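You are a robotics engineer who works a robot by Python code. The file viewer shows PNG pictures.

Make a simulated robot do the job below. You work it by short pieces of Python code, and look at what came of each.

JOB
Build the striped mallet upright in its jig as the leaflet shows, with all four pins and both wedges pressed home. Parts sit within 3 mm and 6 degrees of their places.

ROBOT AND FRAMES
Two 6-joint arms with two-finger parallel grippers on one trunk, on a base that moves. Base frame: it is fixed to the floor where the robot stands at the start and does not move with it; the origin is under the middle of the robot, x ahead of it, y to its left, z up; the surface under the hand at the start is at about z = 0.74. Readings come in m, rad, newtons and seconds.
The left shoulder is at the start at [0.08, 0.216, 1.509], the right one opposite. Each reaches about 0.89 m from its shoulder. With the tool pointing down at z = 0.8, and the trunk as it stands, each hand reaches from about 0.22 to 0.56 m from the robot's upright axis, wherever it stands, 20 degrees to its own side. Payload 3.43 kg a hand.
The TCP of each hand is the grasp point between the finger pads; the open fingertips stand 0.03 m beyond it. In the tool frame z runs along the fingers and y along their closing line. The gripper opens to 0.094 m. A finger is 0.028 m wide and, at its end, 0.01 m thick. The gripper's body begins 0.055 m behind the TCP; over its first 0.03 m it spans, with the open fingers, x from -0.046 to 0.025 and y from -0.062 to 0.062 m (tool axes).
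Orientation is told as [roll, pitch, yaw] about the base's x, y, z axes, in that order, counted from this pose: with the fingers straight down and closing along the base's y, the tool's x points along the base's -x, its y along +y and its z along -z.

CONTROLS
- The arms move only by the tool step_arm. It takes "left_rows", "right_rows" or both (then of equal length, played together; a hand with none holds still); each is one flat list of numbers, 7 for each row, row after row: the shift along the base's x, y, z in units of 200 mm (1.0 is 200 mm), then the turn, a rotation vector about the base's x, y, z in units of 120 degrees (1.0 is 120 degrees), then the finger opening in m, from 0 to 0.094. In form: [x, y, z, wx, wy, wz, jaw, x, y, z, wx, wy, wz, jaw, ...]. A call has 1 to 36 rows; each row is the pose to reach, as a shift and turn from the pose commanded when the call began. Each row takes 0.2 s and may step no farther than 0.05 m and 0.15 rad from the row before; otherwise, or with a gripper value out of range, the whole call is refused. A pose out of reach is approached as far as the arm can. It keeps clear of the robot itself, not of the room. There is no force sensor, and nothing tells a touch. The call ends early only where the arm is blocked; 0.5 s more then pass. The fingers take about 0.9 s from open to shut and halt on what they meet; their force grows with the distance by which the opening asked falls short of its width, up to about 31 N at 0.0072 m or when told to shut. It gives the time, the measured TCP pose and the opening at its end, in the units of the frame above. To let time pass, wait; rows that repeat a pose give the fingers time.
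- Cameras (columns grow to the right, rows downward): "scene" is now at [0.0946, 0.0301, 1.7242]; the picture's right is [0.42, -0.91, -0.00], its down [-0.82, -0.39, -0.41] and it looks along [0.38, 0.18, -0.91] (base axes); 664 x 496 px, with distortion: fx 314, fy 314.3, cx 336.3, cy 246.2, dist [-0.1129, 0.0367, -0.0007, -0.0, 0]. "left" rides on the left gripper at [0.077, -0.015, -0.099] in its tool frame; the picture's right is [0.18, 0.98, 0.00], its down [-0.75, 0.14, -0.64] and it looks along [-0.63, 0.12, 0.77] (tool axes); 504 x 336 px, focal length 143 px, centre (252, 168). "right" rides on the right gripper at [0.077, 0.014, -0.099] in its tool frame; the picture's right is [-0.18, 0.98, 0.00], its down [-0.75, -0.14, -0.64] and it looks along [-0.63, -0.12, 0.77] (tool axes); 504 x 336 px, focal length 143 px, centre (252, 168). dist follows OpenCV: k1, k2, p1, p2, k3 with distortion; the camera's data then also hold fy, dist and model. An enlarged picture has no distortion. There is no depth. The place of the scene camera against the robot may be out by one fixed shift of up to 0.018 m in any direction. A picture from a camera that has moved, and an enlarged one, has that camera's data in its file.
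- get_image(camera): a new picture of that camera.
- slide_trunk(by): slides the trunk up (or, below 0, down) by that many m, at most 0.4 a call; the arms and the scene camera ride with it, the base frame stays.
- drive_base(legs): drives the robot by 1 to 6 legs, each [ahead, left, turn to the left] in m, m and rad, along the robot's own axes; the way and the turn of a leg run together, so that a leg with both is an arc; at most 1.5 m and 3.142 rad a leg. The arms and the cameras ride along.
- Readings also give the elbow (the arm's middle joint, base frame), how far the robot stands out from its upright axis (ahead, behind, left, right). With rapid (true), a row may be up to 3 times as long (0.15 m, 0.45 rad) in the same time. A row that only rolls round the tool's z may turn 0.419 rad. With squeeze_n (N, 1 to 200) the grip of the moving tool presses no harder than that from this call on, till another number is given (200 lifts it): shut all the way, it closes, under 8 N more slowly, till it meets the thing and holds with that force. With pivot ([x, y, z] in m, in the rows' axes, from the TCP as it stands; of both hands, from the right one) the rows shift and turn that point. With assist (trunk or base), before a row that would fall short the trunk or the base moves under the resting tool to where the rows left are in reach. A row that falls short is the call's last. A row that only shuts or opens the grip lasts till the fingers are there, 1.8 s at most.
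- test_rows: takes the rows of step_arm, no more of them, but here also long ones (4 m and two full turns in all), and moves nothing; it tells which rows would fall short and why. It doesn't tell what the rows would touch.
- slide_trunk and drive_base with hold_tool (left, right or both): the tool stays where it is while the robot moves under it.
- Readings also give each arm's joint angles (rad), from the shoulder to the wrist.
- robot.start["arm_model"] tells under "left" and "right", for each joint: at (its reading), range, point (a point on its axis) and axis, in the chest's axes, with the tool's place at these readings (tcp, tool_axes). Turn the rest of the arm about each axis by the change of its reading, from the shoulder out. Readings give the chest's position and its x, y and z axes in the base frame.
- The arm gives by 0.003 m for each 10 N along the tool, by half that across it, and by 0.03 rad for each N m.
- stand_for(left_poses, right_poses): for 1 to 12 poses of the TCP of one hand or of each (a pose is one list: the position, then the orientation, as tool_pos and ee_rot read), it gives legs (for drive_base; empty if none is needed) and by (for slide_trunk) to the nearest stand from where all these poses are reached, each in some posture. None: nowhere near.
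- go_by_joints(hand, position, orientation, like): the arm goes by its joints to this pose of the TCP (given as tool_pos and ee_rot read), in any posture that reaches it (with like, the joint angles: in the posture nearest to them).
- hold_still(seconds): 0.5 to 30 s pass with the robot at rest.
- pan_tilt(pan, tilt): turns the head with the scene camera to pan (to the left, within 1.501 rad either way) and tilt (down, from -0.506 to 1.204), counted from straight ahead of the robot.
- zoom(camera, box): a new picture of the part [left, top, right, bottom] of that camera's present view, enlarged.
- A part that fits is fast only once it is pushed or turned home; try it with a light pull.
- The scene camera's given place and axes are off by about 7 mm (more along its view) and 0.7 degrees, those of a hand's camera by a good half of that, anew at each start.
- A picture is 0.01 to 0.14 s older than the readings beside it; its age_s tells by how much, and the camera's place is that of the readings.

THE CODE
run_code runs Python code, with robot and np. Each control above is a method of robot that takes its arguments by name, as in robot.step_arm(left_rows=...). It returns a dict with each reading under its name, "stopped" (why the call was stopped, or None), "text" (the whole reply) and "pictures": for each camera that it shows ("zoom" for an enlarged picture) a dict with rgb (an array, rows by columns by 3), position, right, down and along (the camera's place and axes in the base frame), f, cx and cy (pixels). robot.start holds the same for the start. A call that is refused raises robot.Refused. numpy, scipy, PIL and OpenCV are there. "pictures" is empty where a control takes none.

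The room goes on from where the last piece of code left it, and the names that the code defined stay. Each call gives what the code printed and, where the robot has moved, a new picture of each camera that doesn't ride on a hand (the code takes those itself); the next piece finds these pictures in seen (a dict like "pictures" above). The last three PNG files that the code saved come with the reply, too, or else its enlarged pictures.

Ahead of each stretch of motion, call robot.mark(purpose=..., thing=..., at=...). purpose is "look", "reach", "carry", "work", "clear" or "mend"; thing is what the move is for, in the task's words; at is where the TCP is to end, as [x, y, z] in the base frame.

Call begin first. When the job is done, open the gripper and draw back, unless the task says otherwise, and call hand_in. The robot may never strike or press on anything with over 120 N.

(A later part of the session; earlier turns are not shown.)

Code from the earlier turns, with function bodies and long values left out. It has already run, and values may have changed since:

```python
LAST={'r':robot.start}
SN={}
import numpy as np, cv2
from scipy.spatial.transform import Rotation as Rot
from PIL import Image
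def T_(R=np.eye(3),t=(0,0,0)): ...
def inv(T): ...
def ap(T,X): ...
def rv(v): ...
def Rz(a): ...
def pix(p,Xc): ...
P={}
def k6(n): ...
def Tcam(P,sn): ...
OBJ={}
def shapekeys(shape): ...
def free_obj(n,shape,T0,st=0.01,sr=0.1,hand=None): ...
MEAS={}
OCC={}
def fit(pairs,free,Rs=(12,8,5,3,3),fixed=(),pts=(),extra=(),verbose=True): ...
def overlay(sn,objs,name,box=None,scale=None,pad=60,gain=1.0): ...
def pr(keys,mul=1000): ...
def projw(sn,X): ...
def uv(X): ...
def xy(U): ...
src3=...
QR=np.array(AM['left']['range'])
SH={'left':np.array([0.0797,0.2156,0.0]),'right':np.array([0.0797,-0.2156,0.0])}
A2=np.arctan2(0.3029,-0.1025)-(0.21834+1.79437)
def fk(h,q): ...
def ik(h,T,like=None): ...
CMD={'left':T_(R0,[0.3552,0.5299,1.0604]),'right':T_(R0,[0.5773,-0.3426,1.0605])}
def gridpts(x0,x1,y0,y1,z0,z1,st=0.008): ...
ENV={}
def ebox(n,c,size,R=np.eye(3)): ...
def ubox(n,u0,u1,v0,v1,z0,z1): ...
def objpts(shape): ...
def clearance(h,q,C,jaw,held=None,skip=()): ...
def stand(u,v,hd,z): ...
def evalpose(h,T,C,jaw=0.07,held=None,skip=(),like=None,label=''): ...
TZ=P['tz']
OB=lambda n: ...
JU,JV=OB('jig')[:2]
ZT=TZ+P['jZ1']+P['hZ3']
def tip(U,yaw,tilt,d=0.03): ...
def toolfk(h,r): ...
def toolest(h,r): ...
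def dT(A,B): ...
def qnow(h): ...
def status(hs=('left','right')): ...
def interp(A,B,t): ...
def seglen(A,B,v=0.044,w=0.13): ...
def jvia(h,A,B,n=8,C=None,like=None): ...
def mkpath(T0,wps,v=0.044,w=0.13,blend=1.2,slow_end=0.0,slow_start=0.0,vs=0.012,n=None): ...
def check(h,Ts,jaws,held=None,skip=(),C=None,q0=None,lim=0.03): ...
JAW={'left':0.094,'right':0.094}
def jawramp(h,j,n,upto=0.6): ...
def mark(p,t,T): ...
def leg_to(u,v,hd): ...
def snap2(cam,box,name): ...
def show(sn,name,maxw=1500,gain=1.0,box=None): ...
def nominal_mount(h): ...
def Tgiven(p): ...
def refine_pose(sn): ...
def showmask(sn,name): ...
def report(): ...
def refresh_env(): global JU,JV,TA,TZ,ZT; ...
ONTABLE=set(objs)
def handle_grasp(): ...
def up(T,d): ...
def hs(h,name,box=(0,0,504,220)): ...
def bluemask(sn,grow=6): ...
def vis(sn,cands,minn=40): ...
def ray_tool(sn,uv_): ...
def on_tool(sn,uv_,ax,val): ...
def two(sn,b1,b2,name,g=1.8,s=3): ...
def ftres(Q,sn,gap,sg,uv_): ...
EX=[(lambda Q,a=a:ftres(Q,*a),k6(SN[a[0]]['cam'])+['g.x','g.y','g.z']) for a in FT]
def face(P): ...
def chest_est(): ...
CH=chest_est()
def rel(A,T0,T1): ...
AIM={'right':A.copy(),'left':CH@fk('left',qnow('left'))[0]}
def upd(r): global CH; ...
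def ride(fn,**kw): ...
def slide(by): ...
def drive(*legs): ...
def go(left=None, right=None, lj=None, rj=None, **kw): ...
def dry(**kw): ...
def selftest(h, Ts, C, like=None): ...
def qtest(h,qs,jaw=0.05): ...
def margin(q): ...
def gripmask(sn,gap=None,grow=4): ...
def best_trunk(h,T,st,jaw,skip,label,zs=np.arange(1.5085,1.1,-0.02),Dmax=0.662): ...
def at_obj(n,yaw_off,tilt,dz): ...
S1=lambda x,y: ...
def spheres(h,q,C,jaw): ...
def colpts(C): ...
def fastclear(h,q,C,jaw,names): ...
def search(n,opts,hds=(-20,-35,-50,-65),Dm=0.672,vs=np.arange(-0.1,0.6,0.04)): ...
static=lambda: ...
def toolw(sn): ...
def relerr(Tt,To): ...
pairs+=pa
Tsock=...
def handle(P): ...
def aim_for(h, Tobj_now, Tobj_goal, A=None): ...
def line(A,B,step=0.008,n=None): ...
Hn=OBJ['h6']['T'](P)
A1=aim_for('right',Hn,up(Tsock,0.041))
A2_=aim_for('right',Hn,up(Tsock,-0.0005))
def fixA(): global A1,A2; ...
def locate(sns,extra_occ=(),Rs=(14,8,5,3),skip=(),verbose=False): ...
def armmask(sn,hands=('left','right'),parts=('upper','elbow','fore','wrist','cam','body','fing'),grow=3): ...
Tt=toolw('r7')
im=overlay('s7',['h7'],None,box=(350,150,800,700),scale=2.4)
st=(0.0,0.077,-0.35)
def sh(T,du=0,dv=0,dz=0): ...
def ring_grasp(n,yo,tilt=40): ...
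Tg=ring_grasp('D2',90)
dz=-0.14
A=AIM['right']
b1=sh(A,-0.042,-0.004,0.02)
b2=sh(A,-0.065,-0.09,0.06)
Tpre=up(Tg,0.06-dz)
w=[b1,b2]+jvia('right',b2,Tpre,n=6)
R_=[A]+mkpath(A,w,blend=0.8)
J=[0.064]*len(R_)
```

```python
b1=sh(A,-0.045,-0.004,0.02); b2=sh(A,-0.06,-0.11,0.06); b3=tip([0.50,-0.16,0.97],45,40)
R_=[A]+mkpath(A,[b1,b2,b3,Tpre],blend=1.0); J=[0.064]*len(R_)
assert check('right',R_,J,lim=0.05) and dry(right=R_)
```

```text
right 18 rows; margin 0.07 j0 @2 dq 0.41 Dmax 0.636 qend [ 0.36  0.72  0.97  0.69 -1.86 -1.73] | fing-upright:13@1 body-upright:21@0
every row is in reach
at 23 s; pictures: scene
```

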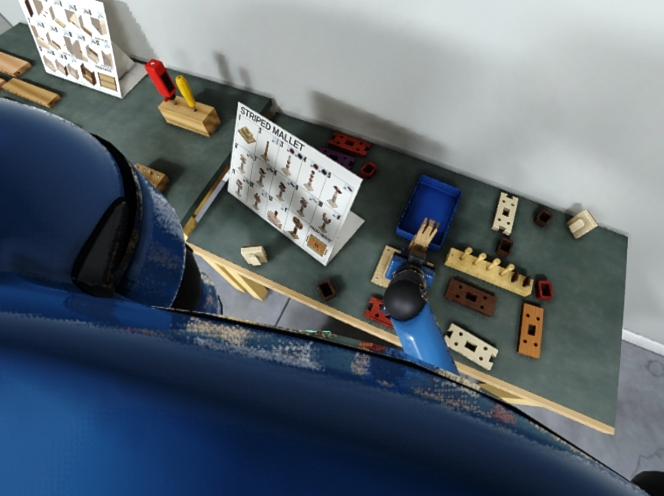

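```python
def mkpath(T0,wps,v=0.044,w=0.13,blend=1.2,slow_end=0.0,slow_start=0.0,vs=0.012,n=None,h=None,C=None,q0=None,dqm=0.19):
    W=[T0]+list(wps); D=[T0]; ds=0.1
    for A,B in zip(W[:-1],W[1:]):
        k=max(1,int(np.ceil(seglen(A,B,v,w)/ds))); D+=[interp(A,B,(i+1)/k) for i in range(k)]
    X=np.array([T[:3,3] for T in D]); Q=Rot.from_matrix([T[:3,:3] for T in D]).as_quat()
    for i in range(1,len(Q)):
        if Q[i]@Q[i-1]<0: Q[i]=-Q[i]
    Y=np.c_[X,Q]; m=int(blend/ds)
    if m and len(W)>2:
        Y2=Y.copy()
        for i in range(len(Y)):
            k=min(m,i,len(Y)-1-i); Y2[i]=Y[i-k:i+k+1].mean(0)
        Y=Y2
    Rr=Rot.from_quat(Y[:,3:]); dx=np.linalg.norm(np.diff(Y[:,:3],axis=0),axis=1); dr=(Rr[1:]*Rr[:-1].inv()).magnitude()
    c=np.maximum(dx/v,dr/w)+1e-9
    if h:
        Ci=inv(CH if C is None else C); q=qnow(h) if q0 is None else q0; qs=[]
        for y,Rm in zip(Y,Rr.as_matrix()):
            s_=ik(h,Ci@T_(Rm,y[:3]),q); q=s_[0] if s_ else q; qs.append(q)
        c=np.maximum(c,np.minimum(np.abs(np.diff(qs,axis=0)).max(1)/dqm,0.5))
    s=np.r_[0,np.cumsum(dx)]; cs=np.r_[0,np.cumsum(c)]; mid=(cs[1:]+cs[:-1])/2
    ease=np.clip(np.sqrt(np.minimum(mid,cs[-1]-mid)/1.2),0.2,1); tt=c/ease
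    sm=(s[1:]+s[:-1])/2; slow=(sm>s[-1]-slow_end)|(sm<slow_start); tt=np.where(slow,np.maximum(tt,dx/vs),tt)
    t=np.r_[0,np.cumsum(tt)]; N=max(1,int(np.ceil(t[-1]))) if n is None else n
    out=[]
    for k in range(1,N+1):
        y=np.array([np.interp(t[-1]*k/N,t,Y[:,j]) for j in range(7)]); out.append(T_(Rot.from_quat(y[3:]).as_matrix(),y[:3]))
    return out
def mv(h,wps,jaw=None,held=None,skip=(),run=True,minclear=0.002,lim=0.03,pre=(),prej=(),post=(),postj=(),**kw):
    sq={k:kw.pop(k) for k in list(kw) if k=='squeeze_n'}
    Ts=mkpath(pre[-1] if len(pre) else AIM[h],wps,h=h,**kw); j0=JAW[h]
    if len(prej): JAW[h]=prej[-1]
    js=list(prej)+jawramp(h,jaw,len(Ts))+list(postj); JAW[h]=j0; Ts=list(pre)+Ts+list(post)
    gap=LAST['r'][h+'_finger_gap']
    ok=check(h,Ts,[j if j>0 else gap for j in js],held,skip,lim=lim); ok=dry(**{h:Ts}) and ok
    if run:
        assert ok and CHK['min']>minclear,'not clear'
        return go(**{h:Ts,h[0]+'j':js},**sq)
    return Ts,js
CHK={}
def check(h,Ts,jaws,held=None,skip=(),C=None,q0=None,lim=0.03):
    C=CH if C is None else C; q=qnow(h) if q0 is None else q0; res={}; mm=(9,0,0); dq=0; Dm=0; CHK['min']=-1
    for i,(T,j) in enumerate(zip(Ts,jaws)):
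        s=ik(h,inv(C)@T,q)
        if not s: print('row',i,'OUT OF REACH'); return False
        dq=max(dq,np.abs(s[0]-q).max()); q=s[0]; m=margin(q); Dm=max(Dm,np.linalg.norm(fk(h,q)[2]-SH[h]))
        if m.min()<mm[0]: mm=(m.min(),int(m.argmin()),i)
        for k,v in clearance(h,q,C,j,held,skip).items():
            if v<res.get(k,(9,0))[0]: res[k]=(v,i)
    CHK['min']=min(v[0] for v in res.values()); CHK['q']=q
    print(h,len(Ts),'rows; margin %.2f j%d @%d'%mm,'dq %.2f'%dq,'Dmax %.3f'%Dm,'qend',q[[0,1,3,4,5,6]].round(2),'|',' '.join('%s-%s:%.0f@%d'%(k[0],k[1],v[0]*1000,v[1]) for k,v in sorted(res.items(),key=lambda a:a[1][0])[:7] if v[0]<lim))
    return mm[0]>-0.005
mark('clear','handle',b1)
mv('right',[b1],pre=[A],prej=[0.064])
mark('reach','first dark ring',Tg)
mv('right',[b2,b3,Tpre],blend=1.0)
snap2('scene',[330,170,480,330],'s8')
slide(dz); status(['right'])
hs('right','r9',box=(100,0,420,200)); show('r9','a.png'); show('s8','b.png',maxw=900)
```

```text
right 4 rows; margin 0.01 j0 @3 dq 0.06 Dmax 0.424 qend [-0.96 -0.31  2.16 -0.63 -1.37  0.92] | fing-upright:13@1 body-upright:21@0
every row is in reach
right t 24.7 end - aim [0.3 1.1 0.1 4.5 0.3 1.3] gap 0.0636
right 20 rows; margin 0.04 j0 @0 dq 0.19 Dmax 0.636 qend [ 0.36  0.72  0.97  0.69 -1.86 -1.73] | fing-upright:27@0
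every row is in reach
right t 29.1 end - aim [-1.3  2.1  0.2  3.   6.8 -1.4] gap 0.0636
t 31.4 base uv [-0.0005  0.0772] hd -0.35 chest [-0.025, 0.0751, 1.2383]
right uvz [ 0.6327 -0.2126  0.8361] gap 0.0636 q [ 0.36   0.714  0.983  0.698 -1.868 -1.721] read-fk [ 0.  -0.6  0.8 -1.7 -1.4 -1. ]
r9 scale 0.7812 (1200, 1920, 3)
s8 scale 0.9912 (972, 908, 3)
at 31 s; pictures: scene, a.png, b.png
```

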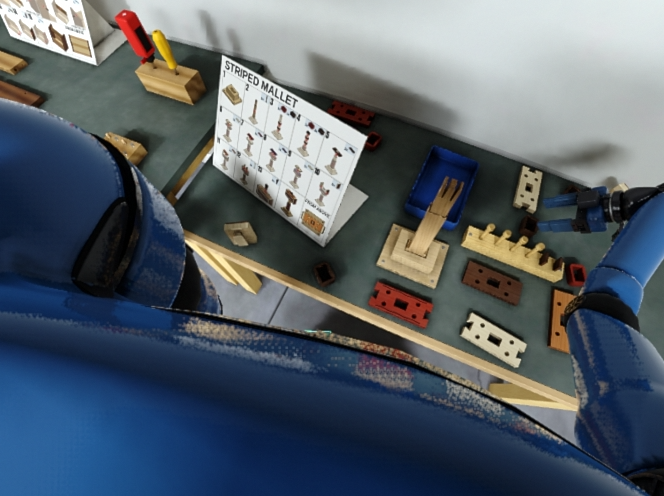

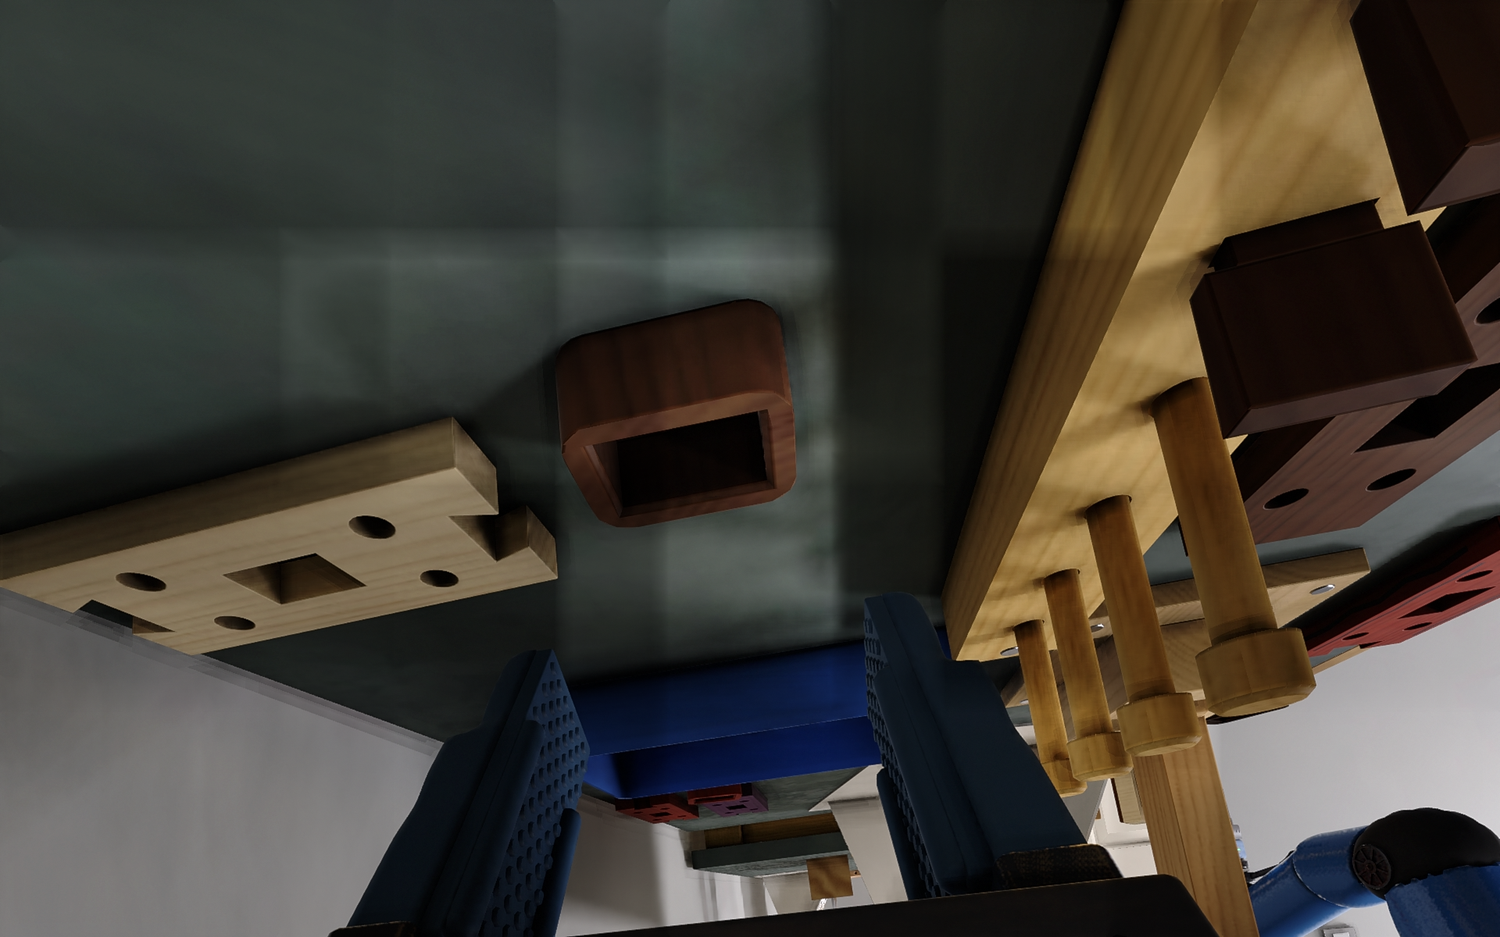

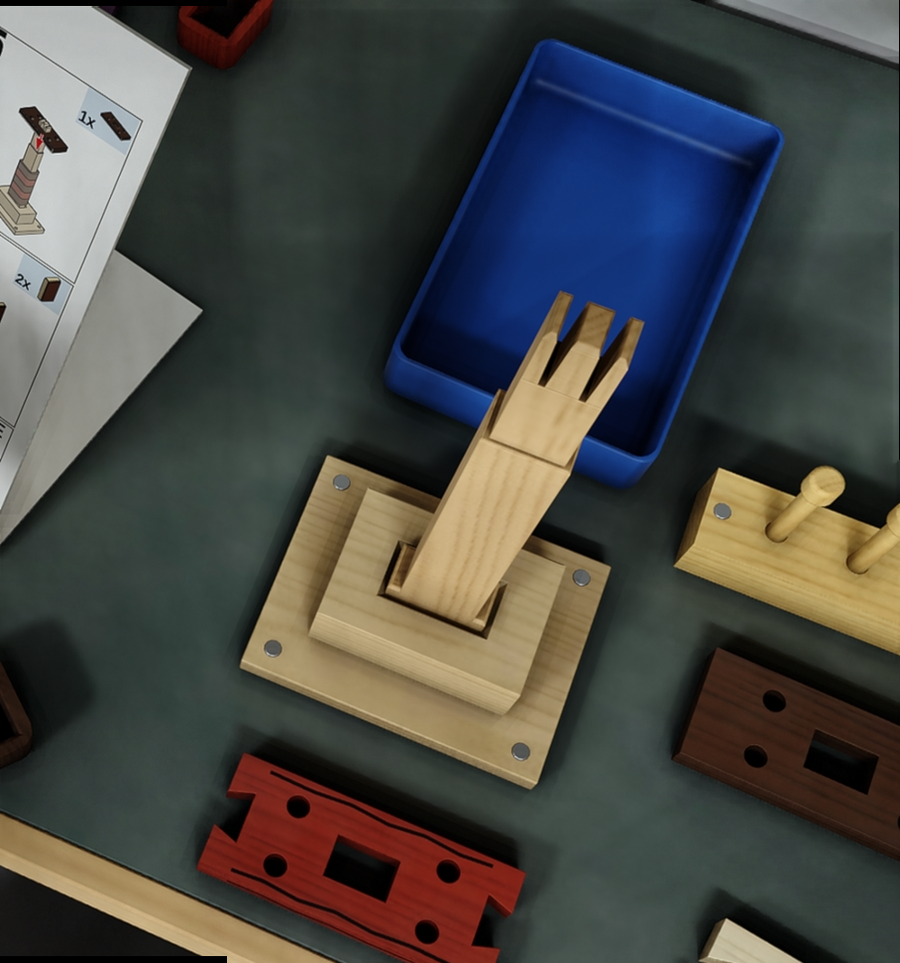

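```python
free_obj('H','handle',up(Tsock,0.0007),[0.0005,0.0005,0.0005],[0.01,0.01,0.01])
pa=locate(['s8','r9'],['H']); fit([('s8','H')],lambda k:k.startswith('H.'),Rs=(8,5,3)); print(relerr(Tsock,OBJ['H']['T'](P)))
pa=[a for a in pa if not(a[0]=='r9' and a[1] in('pRed','pPur','R2','F2','D1'))]
fit(pa,lambda k:not(k[0] in'hf' and '.' not in k),Rs=(4,3,2),fixed=pairs,extra=EX); pairs+=pa; report(); pr(shapekeys('ring')); pr(shapekeys('plate'))
overlay('r9',['D2'],'a.png',gain=1.5)
refresh_env(); Tg=ring_grasp('D2',90)
def aim_tool(h,sn,Tgoal): return rel(AIM[h],toolw(sn),Tgoal)
Ag=aim_tool('right','r9',Tg); print(dT(Ag,AIM['right']),dT(toolw('r9'),AIM['right']))
```

```text
s8 jit [ 0.8513 -2.4023  1.1629  0.0142  0.1615 -0.1651] n 1191
r9 jit [-0.338  -0.0056 -0.651  -0.7919  0.6696  0.2334] n 2634
s8/H:305,0.26
(array([ 0.17, -0.24,  0.77]), array([ 0.14, -0.01,  0.15]))
s8/pDark:199,0.22 s8/pW1:23,0.06 s8/pCr:269,0.13 s8/jig:392,0.19 s8/rack:97,0.14 s8/D1:33,0.19 s8/R2:74,0.24 s8/pin0:86,0.35 r9/pDark:177,0.30 r9/pW2:479,0.29 r9/pCr:193,0.16 r9/jig:120,0.49 r9/rack:126,0.14 r9/D2:374,0.41 r9/pin0:51,0.30 r9/pin1:119,0.32 r9/pin2:140,0.36 r9/pin3:167,0.23 r9/wed0:166,0.19 r9/wed1:65,0.37
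scene.tx=-9.15(0.60) scene.ty=-4.67(0.61) scene.tz=-11.04(0.57) scene.rx=-17.35(0.51) scene.ry=-1.81(0.53) scene.rz=13.41(0.48)
left.tx=3.30(0.15) left.ty=1.52(0.25) left.tz=1.23(0.40) left.rx=-2.08(0.77) left.ry=2.39(0.75) left.rz=-0.02(0.70)
right.tx=-0.40(0.10) right.ty=0.14(0.23) right.tz=2.38(0.34) right.rx=-4.43(0.51) right.ry=-1.99(0.51) right.rz=-12.31(0.47)
tz=739.88(0.36)
rL=51.03(0.09) rW=39.03(0.08) rH=21.89(0.05) rR=9.01(0.14) rC=1.47(0.05) rCz=1.55(0.07) rIl=36.97(0.08) rIw=24.99(0.08)
pL=139.81(0.07) pW=57.92(0.04) pT=13.70(0.04) pDm=17.08(0.20) pDi=25.25(0.25) pDd=12.48(0.07) pHl=30.75(0.12) pHw=20.54(0.09) pPd=10.82(0.05) pPx=36.99(0.04) pPy=15.01(0.04)
r9 box [649, 322, 1079, 735] scale 2.663
[  1.1   0.  -60.9  -2.7  -6.2   4. ] [-1.4  0.2  0.8  2.6  6.3 -3.8]
at 31 s; pictures: a.png
```

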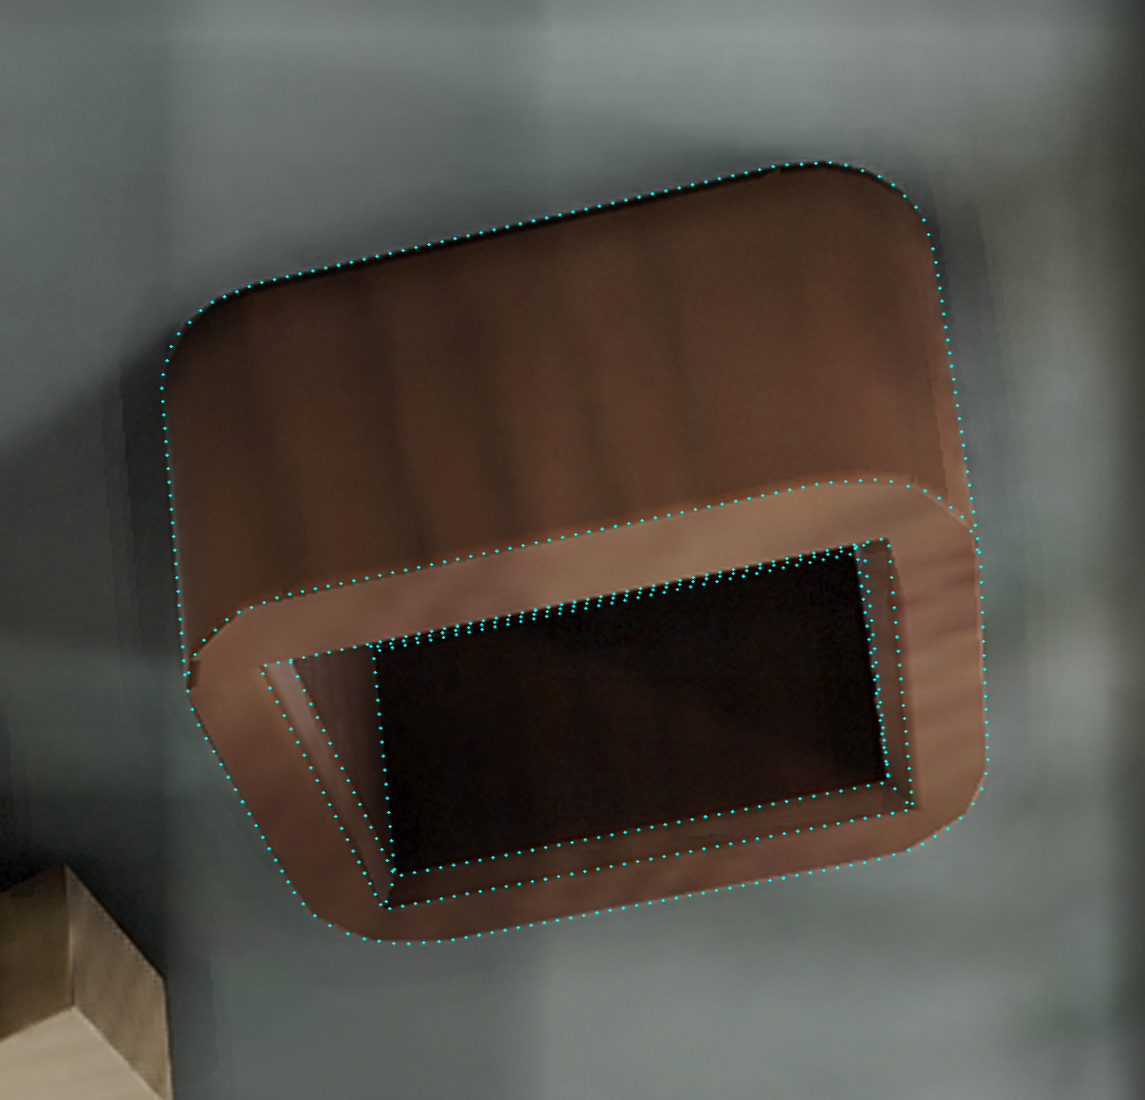

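```python
def grab(h,sn,Tg,n,sq=None,skip=()):
    Ag=interp(Tg,aim_tool(h,sn,Tg),0.5)
    kw={} if sq is None else dict(squeeze_n=sq)
    mv(h,[Ag],slow_end=0.012,skip=[n]+list(skip),post=[Ag],postj=[0.0],minclear=0.001,**kw)
    ONTABLE.discard(n); ENV.pop(n,None)
    G=inv(Tg)@OBJ[n]['T'](P); return G
def inhand(h,sn,name,shape,G,box=(150,60,360,200),Rs=(14,8,5,3),st=0.002,sr=0.03):
    if sn not in SN: hs(h,sn,box=box)
    free_obj(name,shape,G,st,sr,hand=h); fit([(sn,name)],lambda k:k.startswith(name+'.'),Rs=Rs); G2=OBJ[name]['T'](P); print('in hand',relerr(G,G2)); return G2
def Htop(): return OBJ['H']['T'](P)@T_(np.eye(3),[0,0,P['hZ3']])
def on_handle(z,G,want):
    # the part's pose on the handle's axis at height z over the butt's foot, turned so that the tool points along 'want'
    best=None
    for a in(0,np.pi):
        To=OBJ['H']['T'](P)@T_(Rz(a),[0,0,z]); s=(To@inv(G))[:3,2]@xy(want)
        if best is None or s>best[0]: best=(s,To)
    return best[1]
G=grab('right','r9',Tg,'D2',20)
Tov=on_handle(P['hZ3']+0.010,G,[1,0,0])@inv(G)
mark('carry','first dark ring',on_handle(0.042,G,[1,0,0])@inv(G))
slide(0.21); status(['right'])
G=inhand('right','r10','g','ring',G); overlay('r10',['g'],'a.png',gain=1.5)
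Tov=on_handle(P['hZ3']+0.010,G,[1,0,0])@inv(G)
gp=ap(G,objpts('ring'))
mv('right',[interp(AIM['right'],up(Tov,0.1),0.45),sh(Tov,0,-0.03,0.035),Tov],held=gp,run=False,slow_end=0.015);
```

```text
right 5 rows; margin 0.17 j5 @0 dq 0.09 Dmax 0.662 qend [ 0.36  0.75  0.73  0.66 -1.7  -1.87] | fing-table:3@3 fing-pW2:11@3 fing-rack:29@3
every row is in reach
right t 33.6 end - aim [-2.4  2.7 -0.6 -2.6  5.2 -3. ] gap 0.0501
t 36.8 base uv [-0.0006  0.0772] hd -0.35 chest [-0.0249, 0.0742, 1.4478]
right uvz [ 0.6332 -0.2105  0.984 ] gap 0.0501 q [ 0.354  0.735  0.756  0.663 -1.702 -1.855] read-fk [ 0.6  0.6 -0.2  0.7  0.4  0.2]
r10/g:251,0.22
in hand (array([ 0.1 , -2.04,  1.19]), array([ 0.22, -0.15, -0.05]))
r10 box [379, 312, 824, 667] scale 3.000
right 17 rows; margin 0.14 j3 @13 dq 0.19 Dmax 0.655 qend [-0.77 -0.05  2.3  -0.46 -1.7   0.58] | held-upright:10@16 fing-upright:14@16
every row is in reach
at 37 s; pictures: scene, a.png
```

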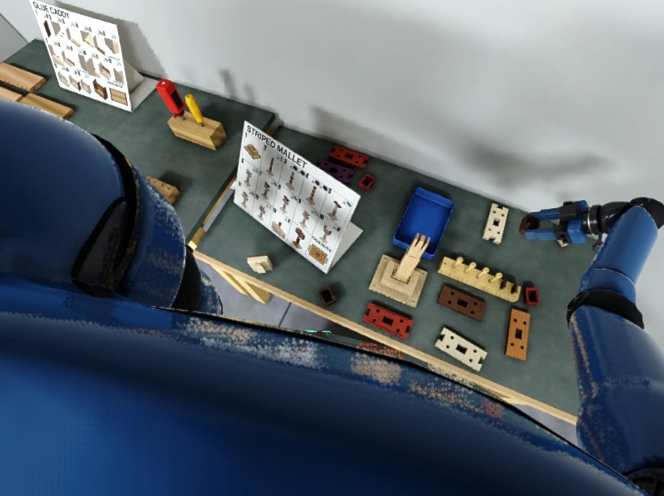

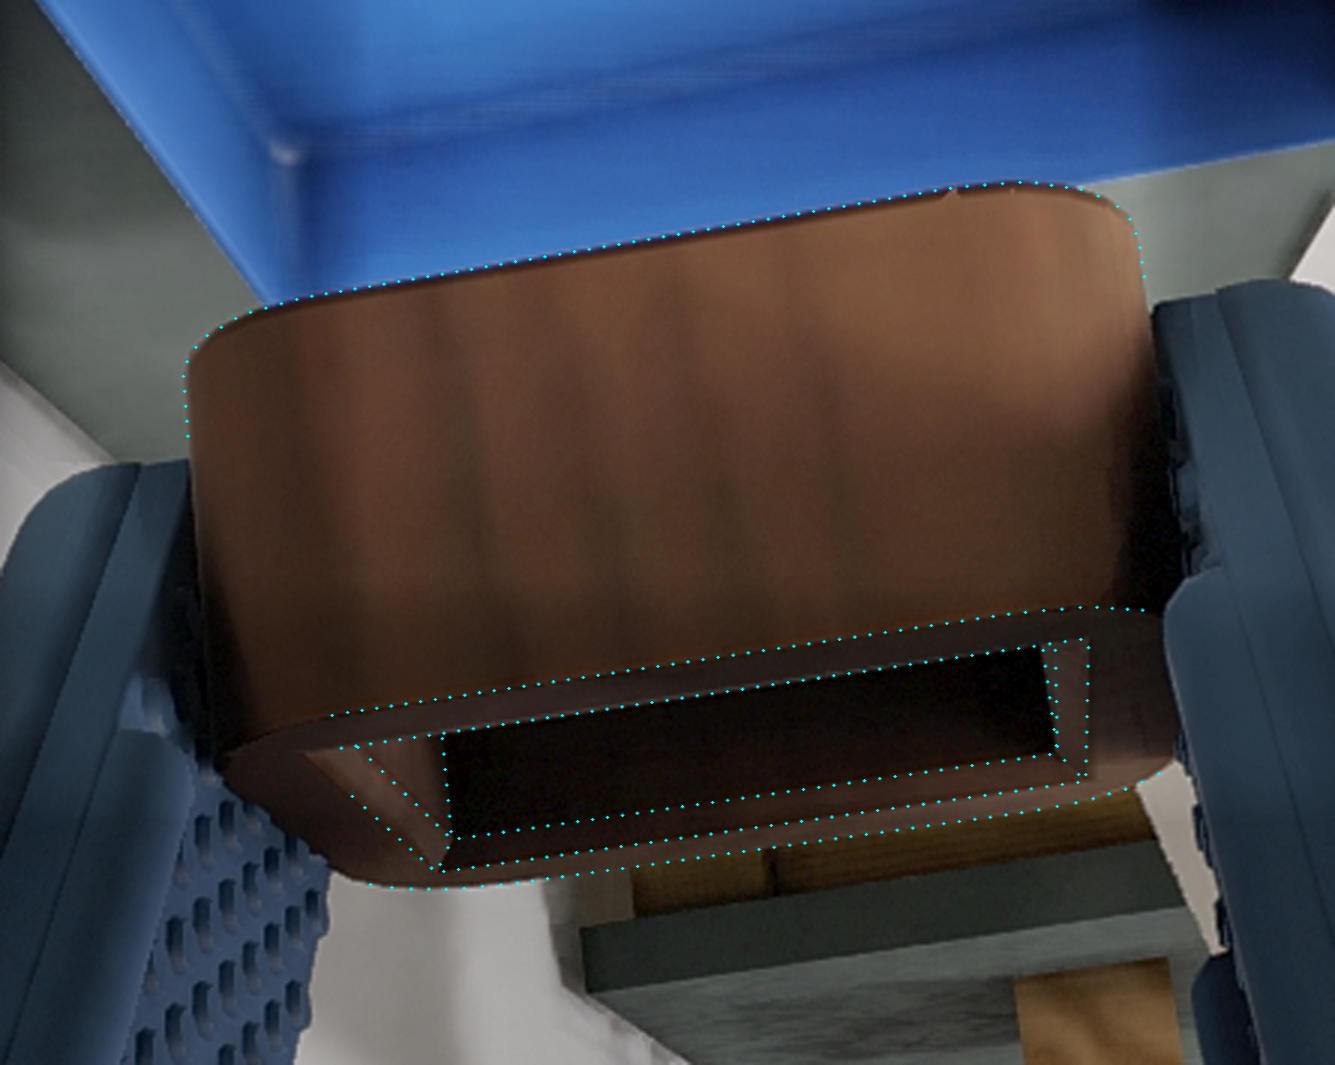

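```python
def upright_env():
    ENV.pop('upright',None); T=OBJ['H']['T'](P)
    ebox('shaft',ap(T,[0,0,0.108]),[0.0362,0.024,0.216],T[:3,:3]); ebox('tenon',ap(T,[0,0,0.258]),[0.0302,0.02,0.086],T[:3,:3])
upright_env(); SK=[('held','shaft'),('held','tenon')]
Tz=lambda z,want:on_handle(z,G,want)@inv(G)
w=[1,0,0]
mv('right',[interp(AIM['right'],up(Tov,0.1),0.45),sh(Tov,0,-0.035,0.045),up(Tov,0.025),Tz(P['hZ2']+0.010,w)],held=gp,skip=SK,slow_end=0.10,vs=0.02,blend=0.8)
hs('right','r11',box=(60,0,440,200)); snap2('scene',[340,180,480,330],'s11'); show('r11','a.png'); show('s11','b.png',maxw=900)
```

```text
right 21 rows; margin 0.12 j3 @13 dq 0.18 Dmax 0.655 qend [-0.77 -0.16  2.11 -0.46 -1.43  0.71] | fing-tenon:10@16 fing-shaft:13@20 body-tenon:28@20
every row is in reach
right t 41.4 end - aim [-2.4  1.8  0.4  1.4  3.4 -3.1] gap 0.0501
r11 scale 0.6579 (1200, 2280, 3)
s11 scale 1.0626 (909, 847, 3)
at 41 s; pictures: scene, a.png, b.png
```

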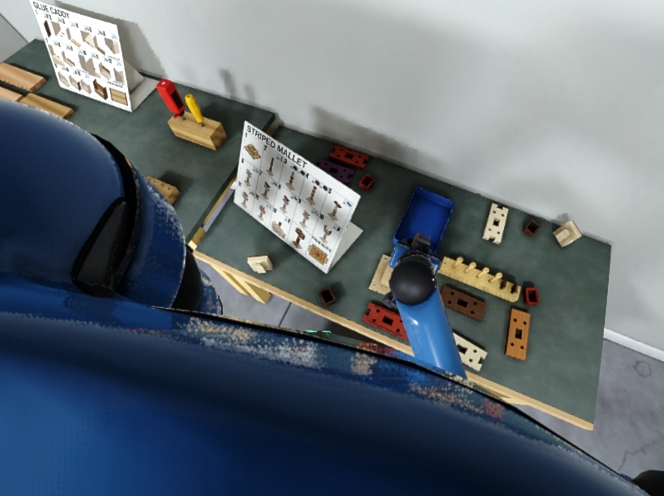

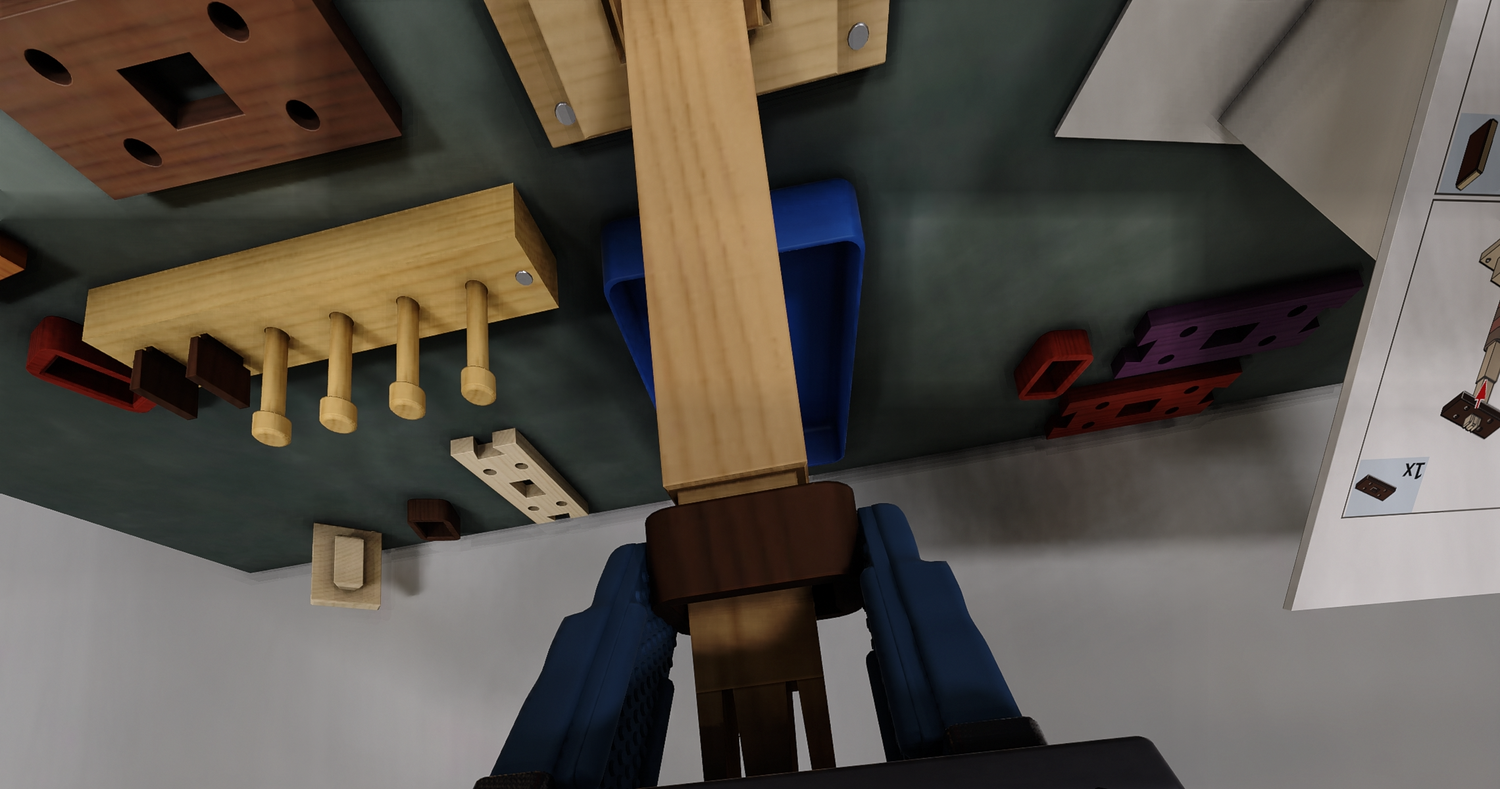

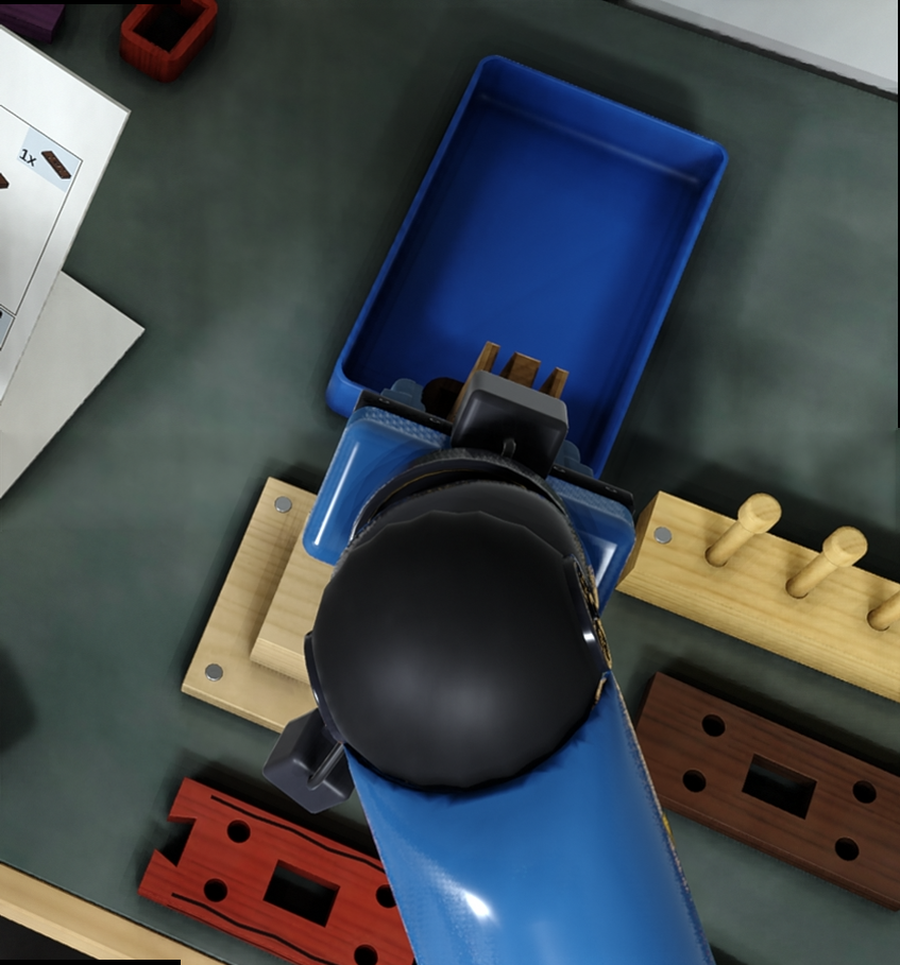

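```python
def leafmask(sn):
    T,h_=ENV['leaf']; p=SN[sn]; Tc=inv(Tcam(P,sn)); m=p.get('mask',np.zeros(p['rgb'].shape[:2],np.uint8))
    X=ap(Tc,np.r_[ap(T,gridpts(-h_[0],h_[0],-h_[1],h_[1],-h_[2],h_[2],0.02)),xy([[0.553,0.232,TZ],[0.65,0.62,TZ]])]); X=X[X[:,2]>0.03]
    if len(X)>3: cv2.fillConvexPoly(m,cv2.convexHull(np.clip(pix(p,X),-2e4,2e4).astype(np.int32)),1)
    p['mask']=m
ONH=[]
def see_handle(sns,held='g',free_h=True,verbose=True):
    for sn in sns:
        leafmask(sn)
        if SN[sn]['cam']=='scene': armmask(sn)
    occ=['H']+ONH+([held] if held else [])
    pa=locate(sns,[o for o in occ if o!=held or all(SN[s]['cam']==OBJ[held]['hand'] or 'tool' in SN[s] for s in sns)])
    pb=[(sn,o) for sn in sns for o in['H']+ONH]
    fit(pb,lambda k:k.split('.')[0] in sns or (free_h and k.split('.')[0] in ['H']+ONH),Rs=(10,6,4,3),fixed=pa,verbose=verbose)
    print('handle',relerr(Tsock,OBJ['H']['T'](P)),'top uv',uv(Htop()[:3,3]))
see_handle(['r11','s11'])
G=inhand('right','r11','g','ring',G,Rs=(6,4,3))
Tr=toolw('r11')@G; print(relerr(on_handle(P['hZ2'],G,w),Tr), dT(toolw('r11'),AIM['right']))
overlay('r11',['g','H'],'a.png',box=(850,550,1450,1200),gain=1.5);
```

```text
r11 jit [ 0.0063  0.5183 -0.204   0.0826  0.5376  0.7867] n 2291
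s11 jit [ 0.8663 -2.3627  1.116   0.0361  0.2163 -0.0413] n 840
r11/H:377,0.21 s11/H:28,0.34
handle (array([0.12, 0.22, 0.61]), array([ 0.17,  0.01, -0.28])) top uv [0.433  0.0655 1.0525]
r11/g:147,0.13
in hand (array([ 0.03, -0.07, -0.24]), array([-0.23, -0.07, -0.02]))
(array([-2.43, -1.73, 10.56]), array([-0.35,  0.16,  0.25])) [-2.6  1.7  0.7  2.6  3.6 -2.8]
r11 box [850, 550, 1450, 1200] scale 1.692
at 41 s; pictures: a.png
```

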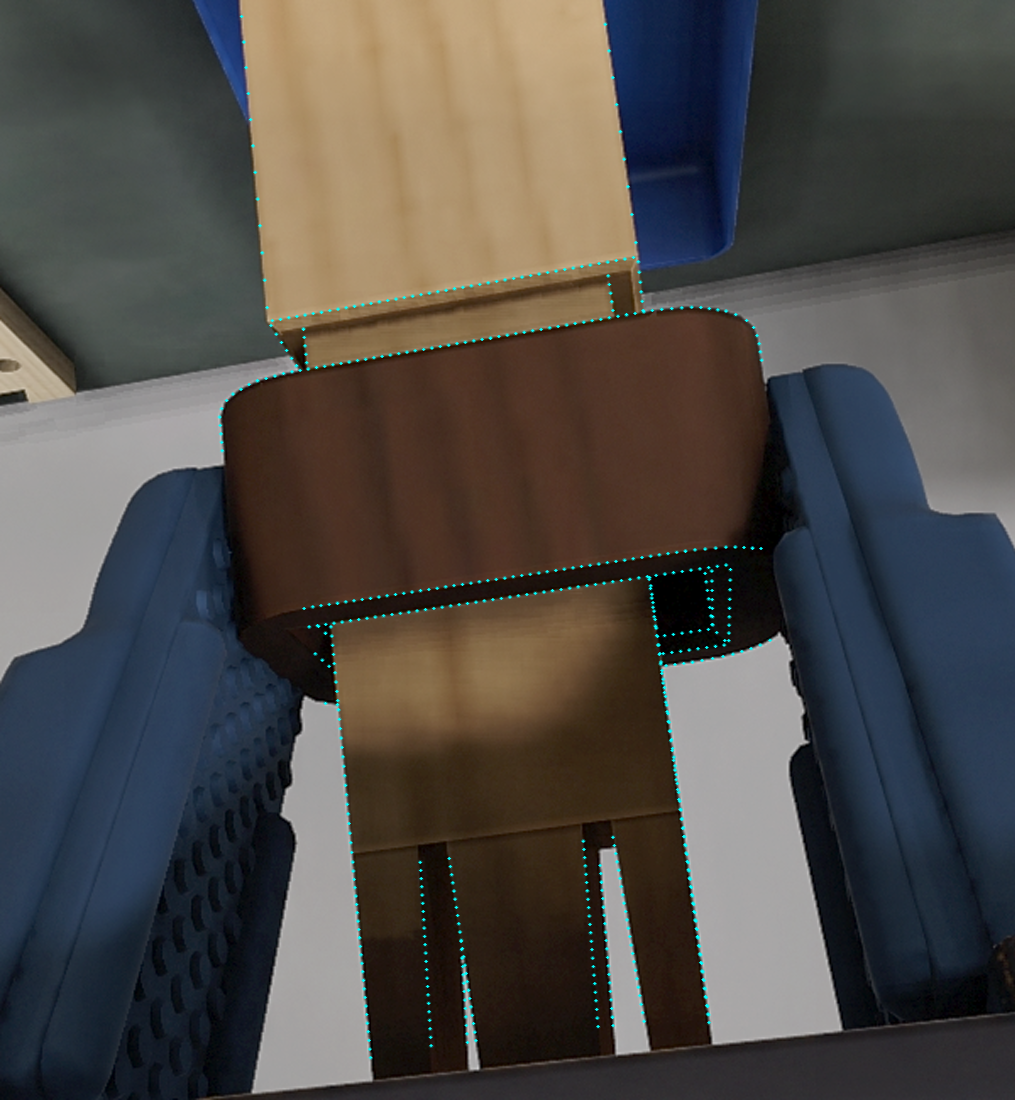

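```python
def rebias(h,e):
    AIM[h]=T_(rv(np.array(e[3:])/1000)@AIM[h][:3,:3],AIM[h][:3,3]+np.array(e[:3])/1000)
rebias('right',[-1.8,1.5,0.2,1.5,3.5,-1.5])
def lead_down(h,sn,G,want,z_end,run=True,gp=None):
    A=lambda z:aim_tool(h,sn,on_handle(z,G,want)@inv(G)); z2=P['hZ2']
    Ts=line(AIM[h],A(z2+0.005),n=2); pre=Ts+line(Ts[-1],A(z2-0.010),0.005)
    Ts=pre+mkpath(pre[-1],[A(z_end)],v=0.028,slow_end=0.010,vs=0.006,h=h)
    ok=check(h,Ts,[LAST['r'][h+'_finger_gap']]*99,gp,SK) and dry(**{h:Ts})
    if run: assert ok and CHK['min']>0.002; go(**{h:Ts})
lead_down('right','r11',G,w,P['hZ1']+0.0015,gp=gp)
hs('right','r12',box=(120,40,400,200)); show('r12','a.png',gain=1.3)
```

```text
right 14 rows; margin 0.19 j0 @0 dq 0.09 Dmax 0.544 qend [-0.78 -0.15  1.52 -0.59 -0.93  1.03] | fing-shaft:6@13 held-jig:7@13 body-shaft:8@9 fing-tenon:9@0 fing-jig:9@13 body-tenon:10@6
every row is in reach
right t 44.4 end - aim [-0.3  1.3  0.1 -0.3 -1.4  1.9] gap 0.0501
r12 scale 0.8929 (960, 1680, 3)
at 44 s; pictures: scene, a.png
```

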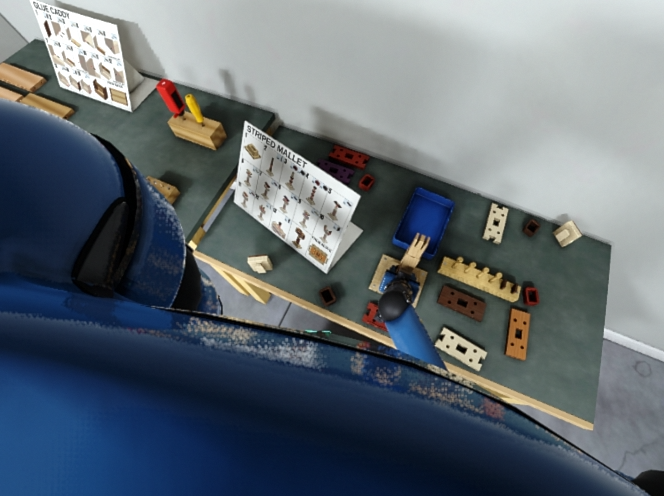

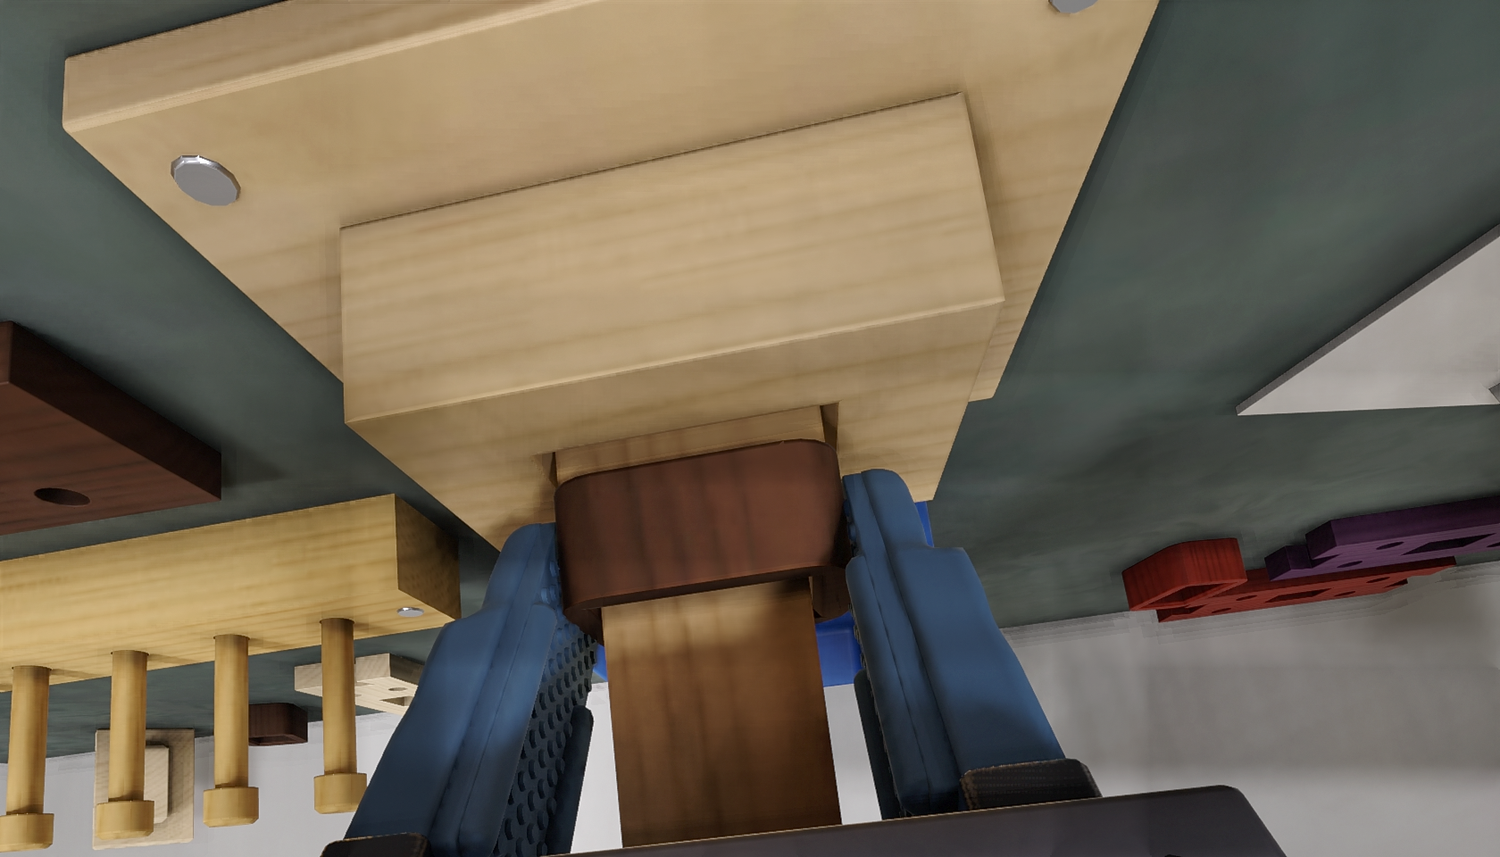

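```python
def ringstack_env(n):
    T=OBJ['H']['T'](P); ebox('rings',ap(T,[0,0,0.041+0.011*n]),[0.051,0.039,0.022*n],T[:3,:3])
def put_on_handle(name,shape,z,st=0.0005,sr=0.01):
    free_obj(name,shape,OBJ['H']['T'](P)@T_(np.eye(3),[0,0,z]),st,sr); ONH.append(name)
A=AIM['right']; b1=sh(A,-0.04,0,0.02); ringstack_env(1)
mark('clear','first dark ring',b1)
mv('right',[b1],pre=[A],prej=[0.066])
Tg=ring_grasp('R1',0); evalpose('right',Tg,CH,0.05,skip=['R1'])
mark('reach','first red ring',Tg)
mv('right',[sh(A,-0.05,-0.10,0.04),tip([0.44,-0.30,0.845],12,40),up(Tg,0.05)],jaw=0.05,blend=1.5)
hs('right','r13',box=(80,0,440,200)); snap2('scene',[340,180,480,330],'s13'); show('r13','a.png'); show('s13','b.png',maxw=900)
```

```text
right 4 rows; margin 0.08 j0 @3 dq 0.07 Dmax 0.545 qend [-0.89 -0.24  1.66 -0.61 -1.03  1.1 ] | fing-rings:7@1 body-shaft:8@0 fing-jig:9@0 fing-shaft:14@0
every row is in reach
right t 46.3 end - aim [ 0.6  1.6  0.2  0.4 -1.7  2. ] gap 0.066
 q [ 0.65  0.29  0.79  0.81 -0.83 -1.46] D 0.656 margin 0.56(j2) fing-table:4 fing-rack:9 fing-pOr:17 cam-pOr:28
right 18 rows; margin -0.00 j2 @12 dq 0.18 Dmax 0.617 qend [ 0.65  0.2   1.11  0.69 -1.   -1.27] | fing-shaft:16@0 fing-rings:22@0 fing-rack:27@17
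right hand would fall short: row 12, 13, 14, 15 (row 12: the arm would meet the robot's body; short by 0.009 m and 0.0 rad; another posture of the arm reaches the last pose; with assist the robot looks for a place from which the rows are in reach)
Traceback (most recent call last):
  File "code54", line 11, in <module>
    mv('right',[sh(A,-0.05,-0.10,0.04),tip([0.44,-0.30,0.845],12,40),up(Tg,0.05)],jaw=0.05,blend=1.5)
    ~~^^^^^^^^^^^^^^^^^^^^^^^^^^^^^^^^^^^^^^^^^^^^^^^^^^^^^^^^^^^^^^^^^^^^^^^^^^^^^^^^^^^^^^^^^^^^^^^
  File "code48", line 38, in mv
    assert ok and CHK['min']>minclear,'not clear'
           ^^^^^^^^^^^^^^^^^^^^^^^^^^
AssertionError: not clear
at 46 s; pictures: scene
```

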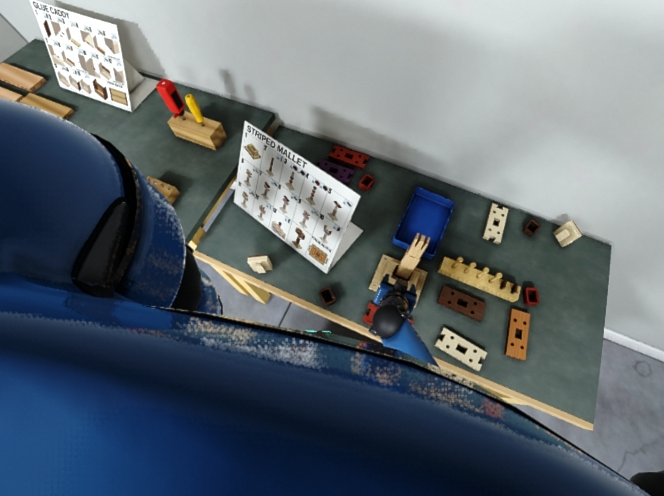

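```python
def margin(q):
    m=np.minimum(q-QR[:,0],QR[:,1]-q); m[0]=min(m[0],q[0]+0.97); m[2]=q[1]-np.interp(q[0],[0,0.3,0.55,0.9],[-0.8,-0.48,-0.25,-0.2]); return m
mv('right',[sh(A,-0.04,-0.085,0.04),tip([0.475,-0.24,0.85],10,40),sh(up(Tg,0.06),-0.015,0,0),up(Tg,0.05)],jaw=0.05,blend=1.2)
hs('right','r13',box=(80,0,440,200)); snap2('scene',[340,180,480,330],'s13'); show('r13','a.png'); show('s13','b.png',maxw=900)
```

```text
right 16 rows; margin 0.12 j0 @0 dq 0.19 Dmax 0.617 qend [ 0.65  0.2   1.11  0.69 -1.   -1.27] | fing-shaft:15@0 fing-rings:22@0 fing-wed1:26@13 fing-rack:27@15
every row is in reach
right t 49.9 end - aim [-0.9  1.1  1.2  5.6 -1.4 -2.6] gap 0.0501
r13 scale 0.6944 (1200, 2160, 3)
s13 scale 1.0626 (909, 847, 3)
at 50 s; pictures: scene, a.png, b.png
```

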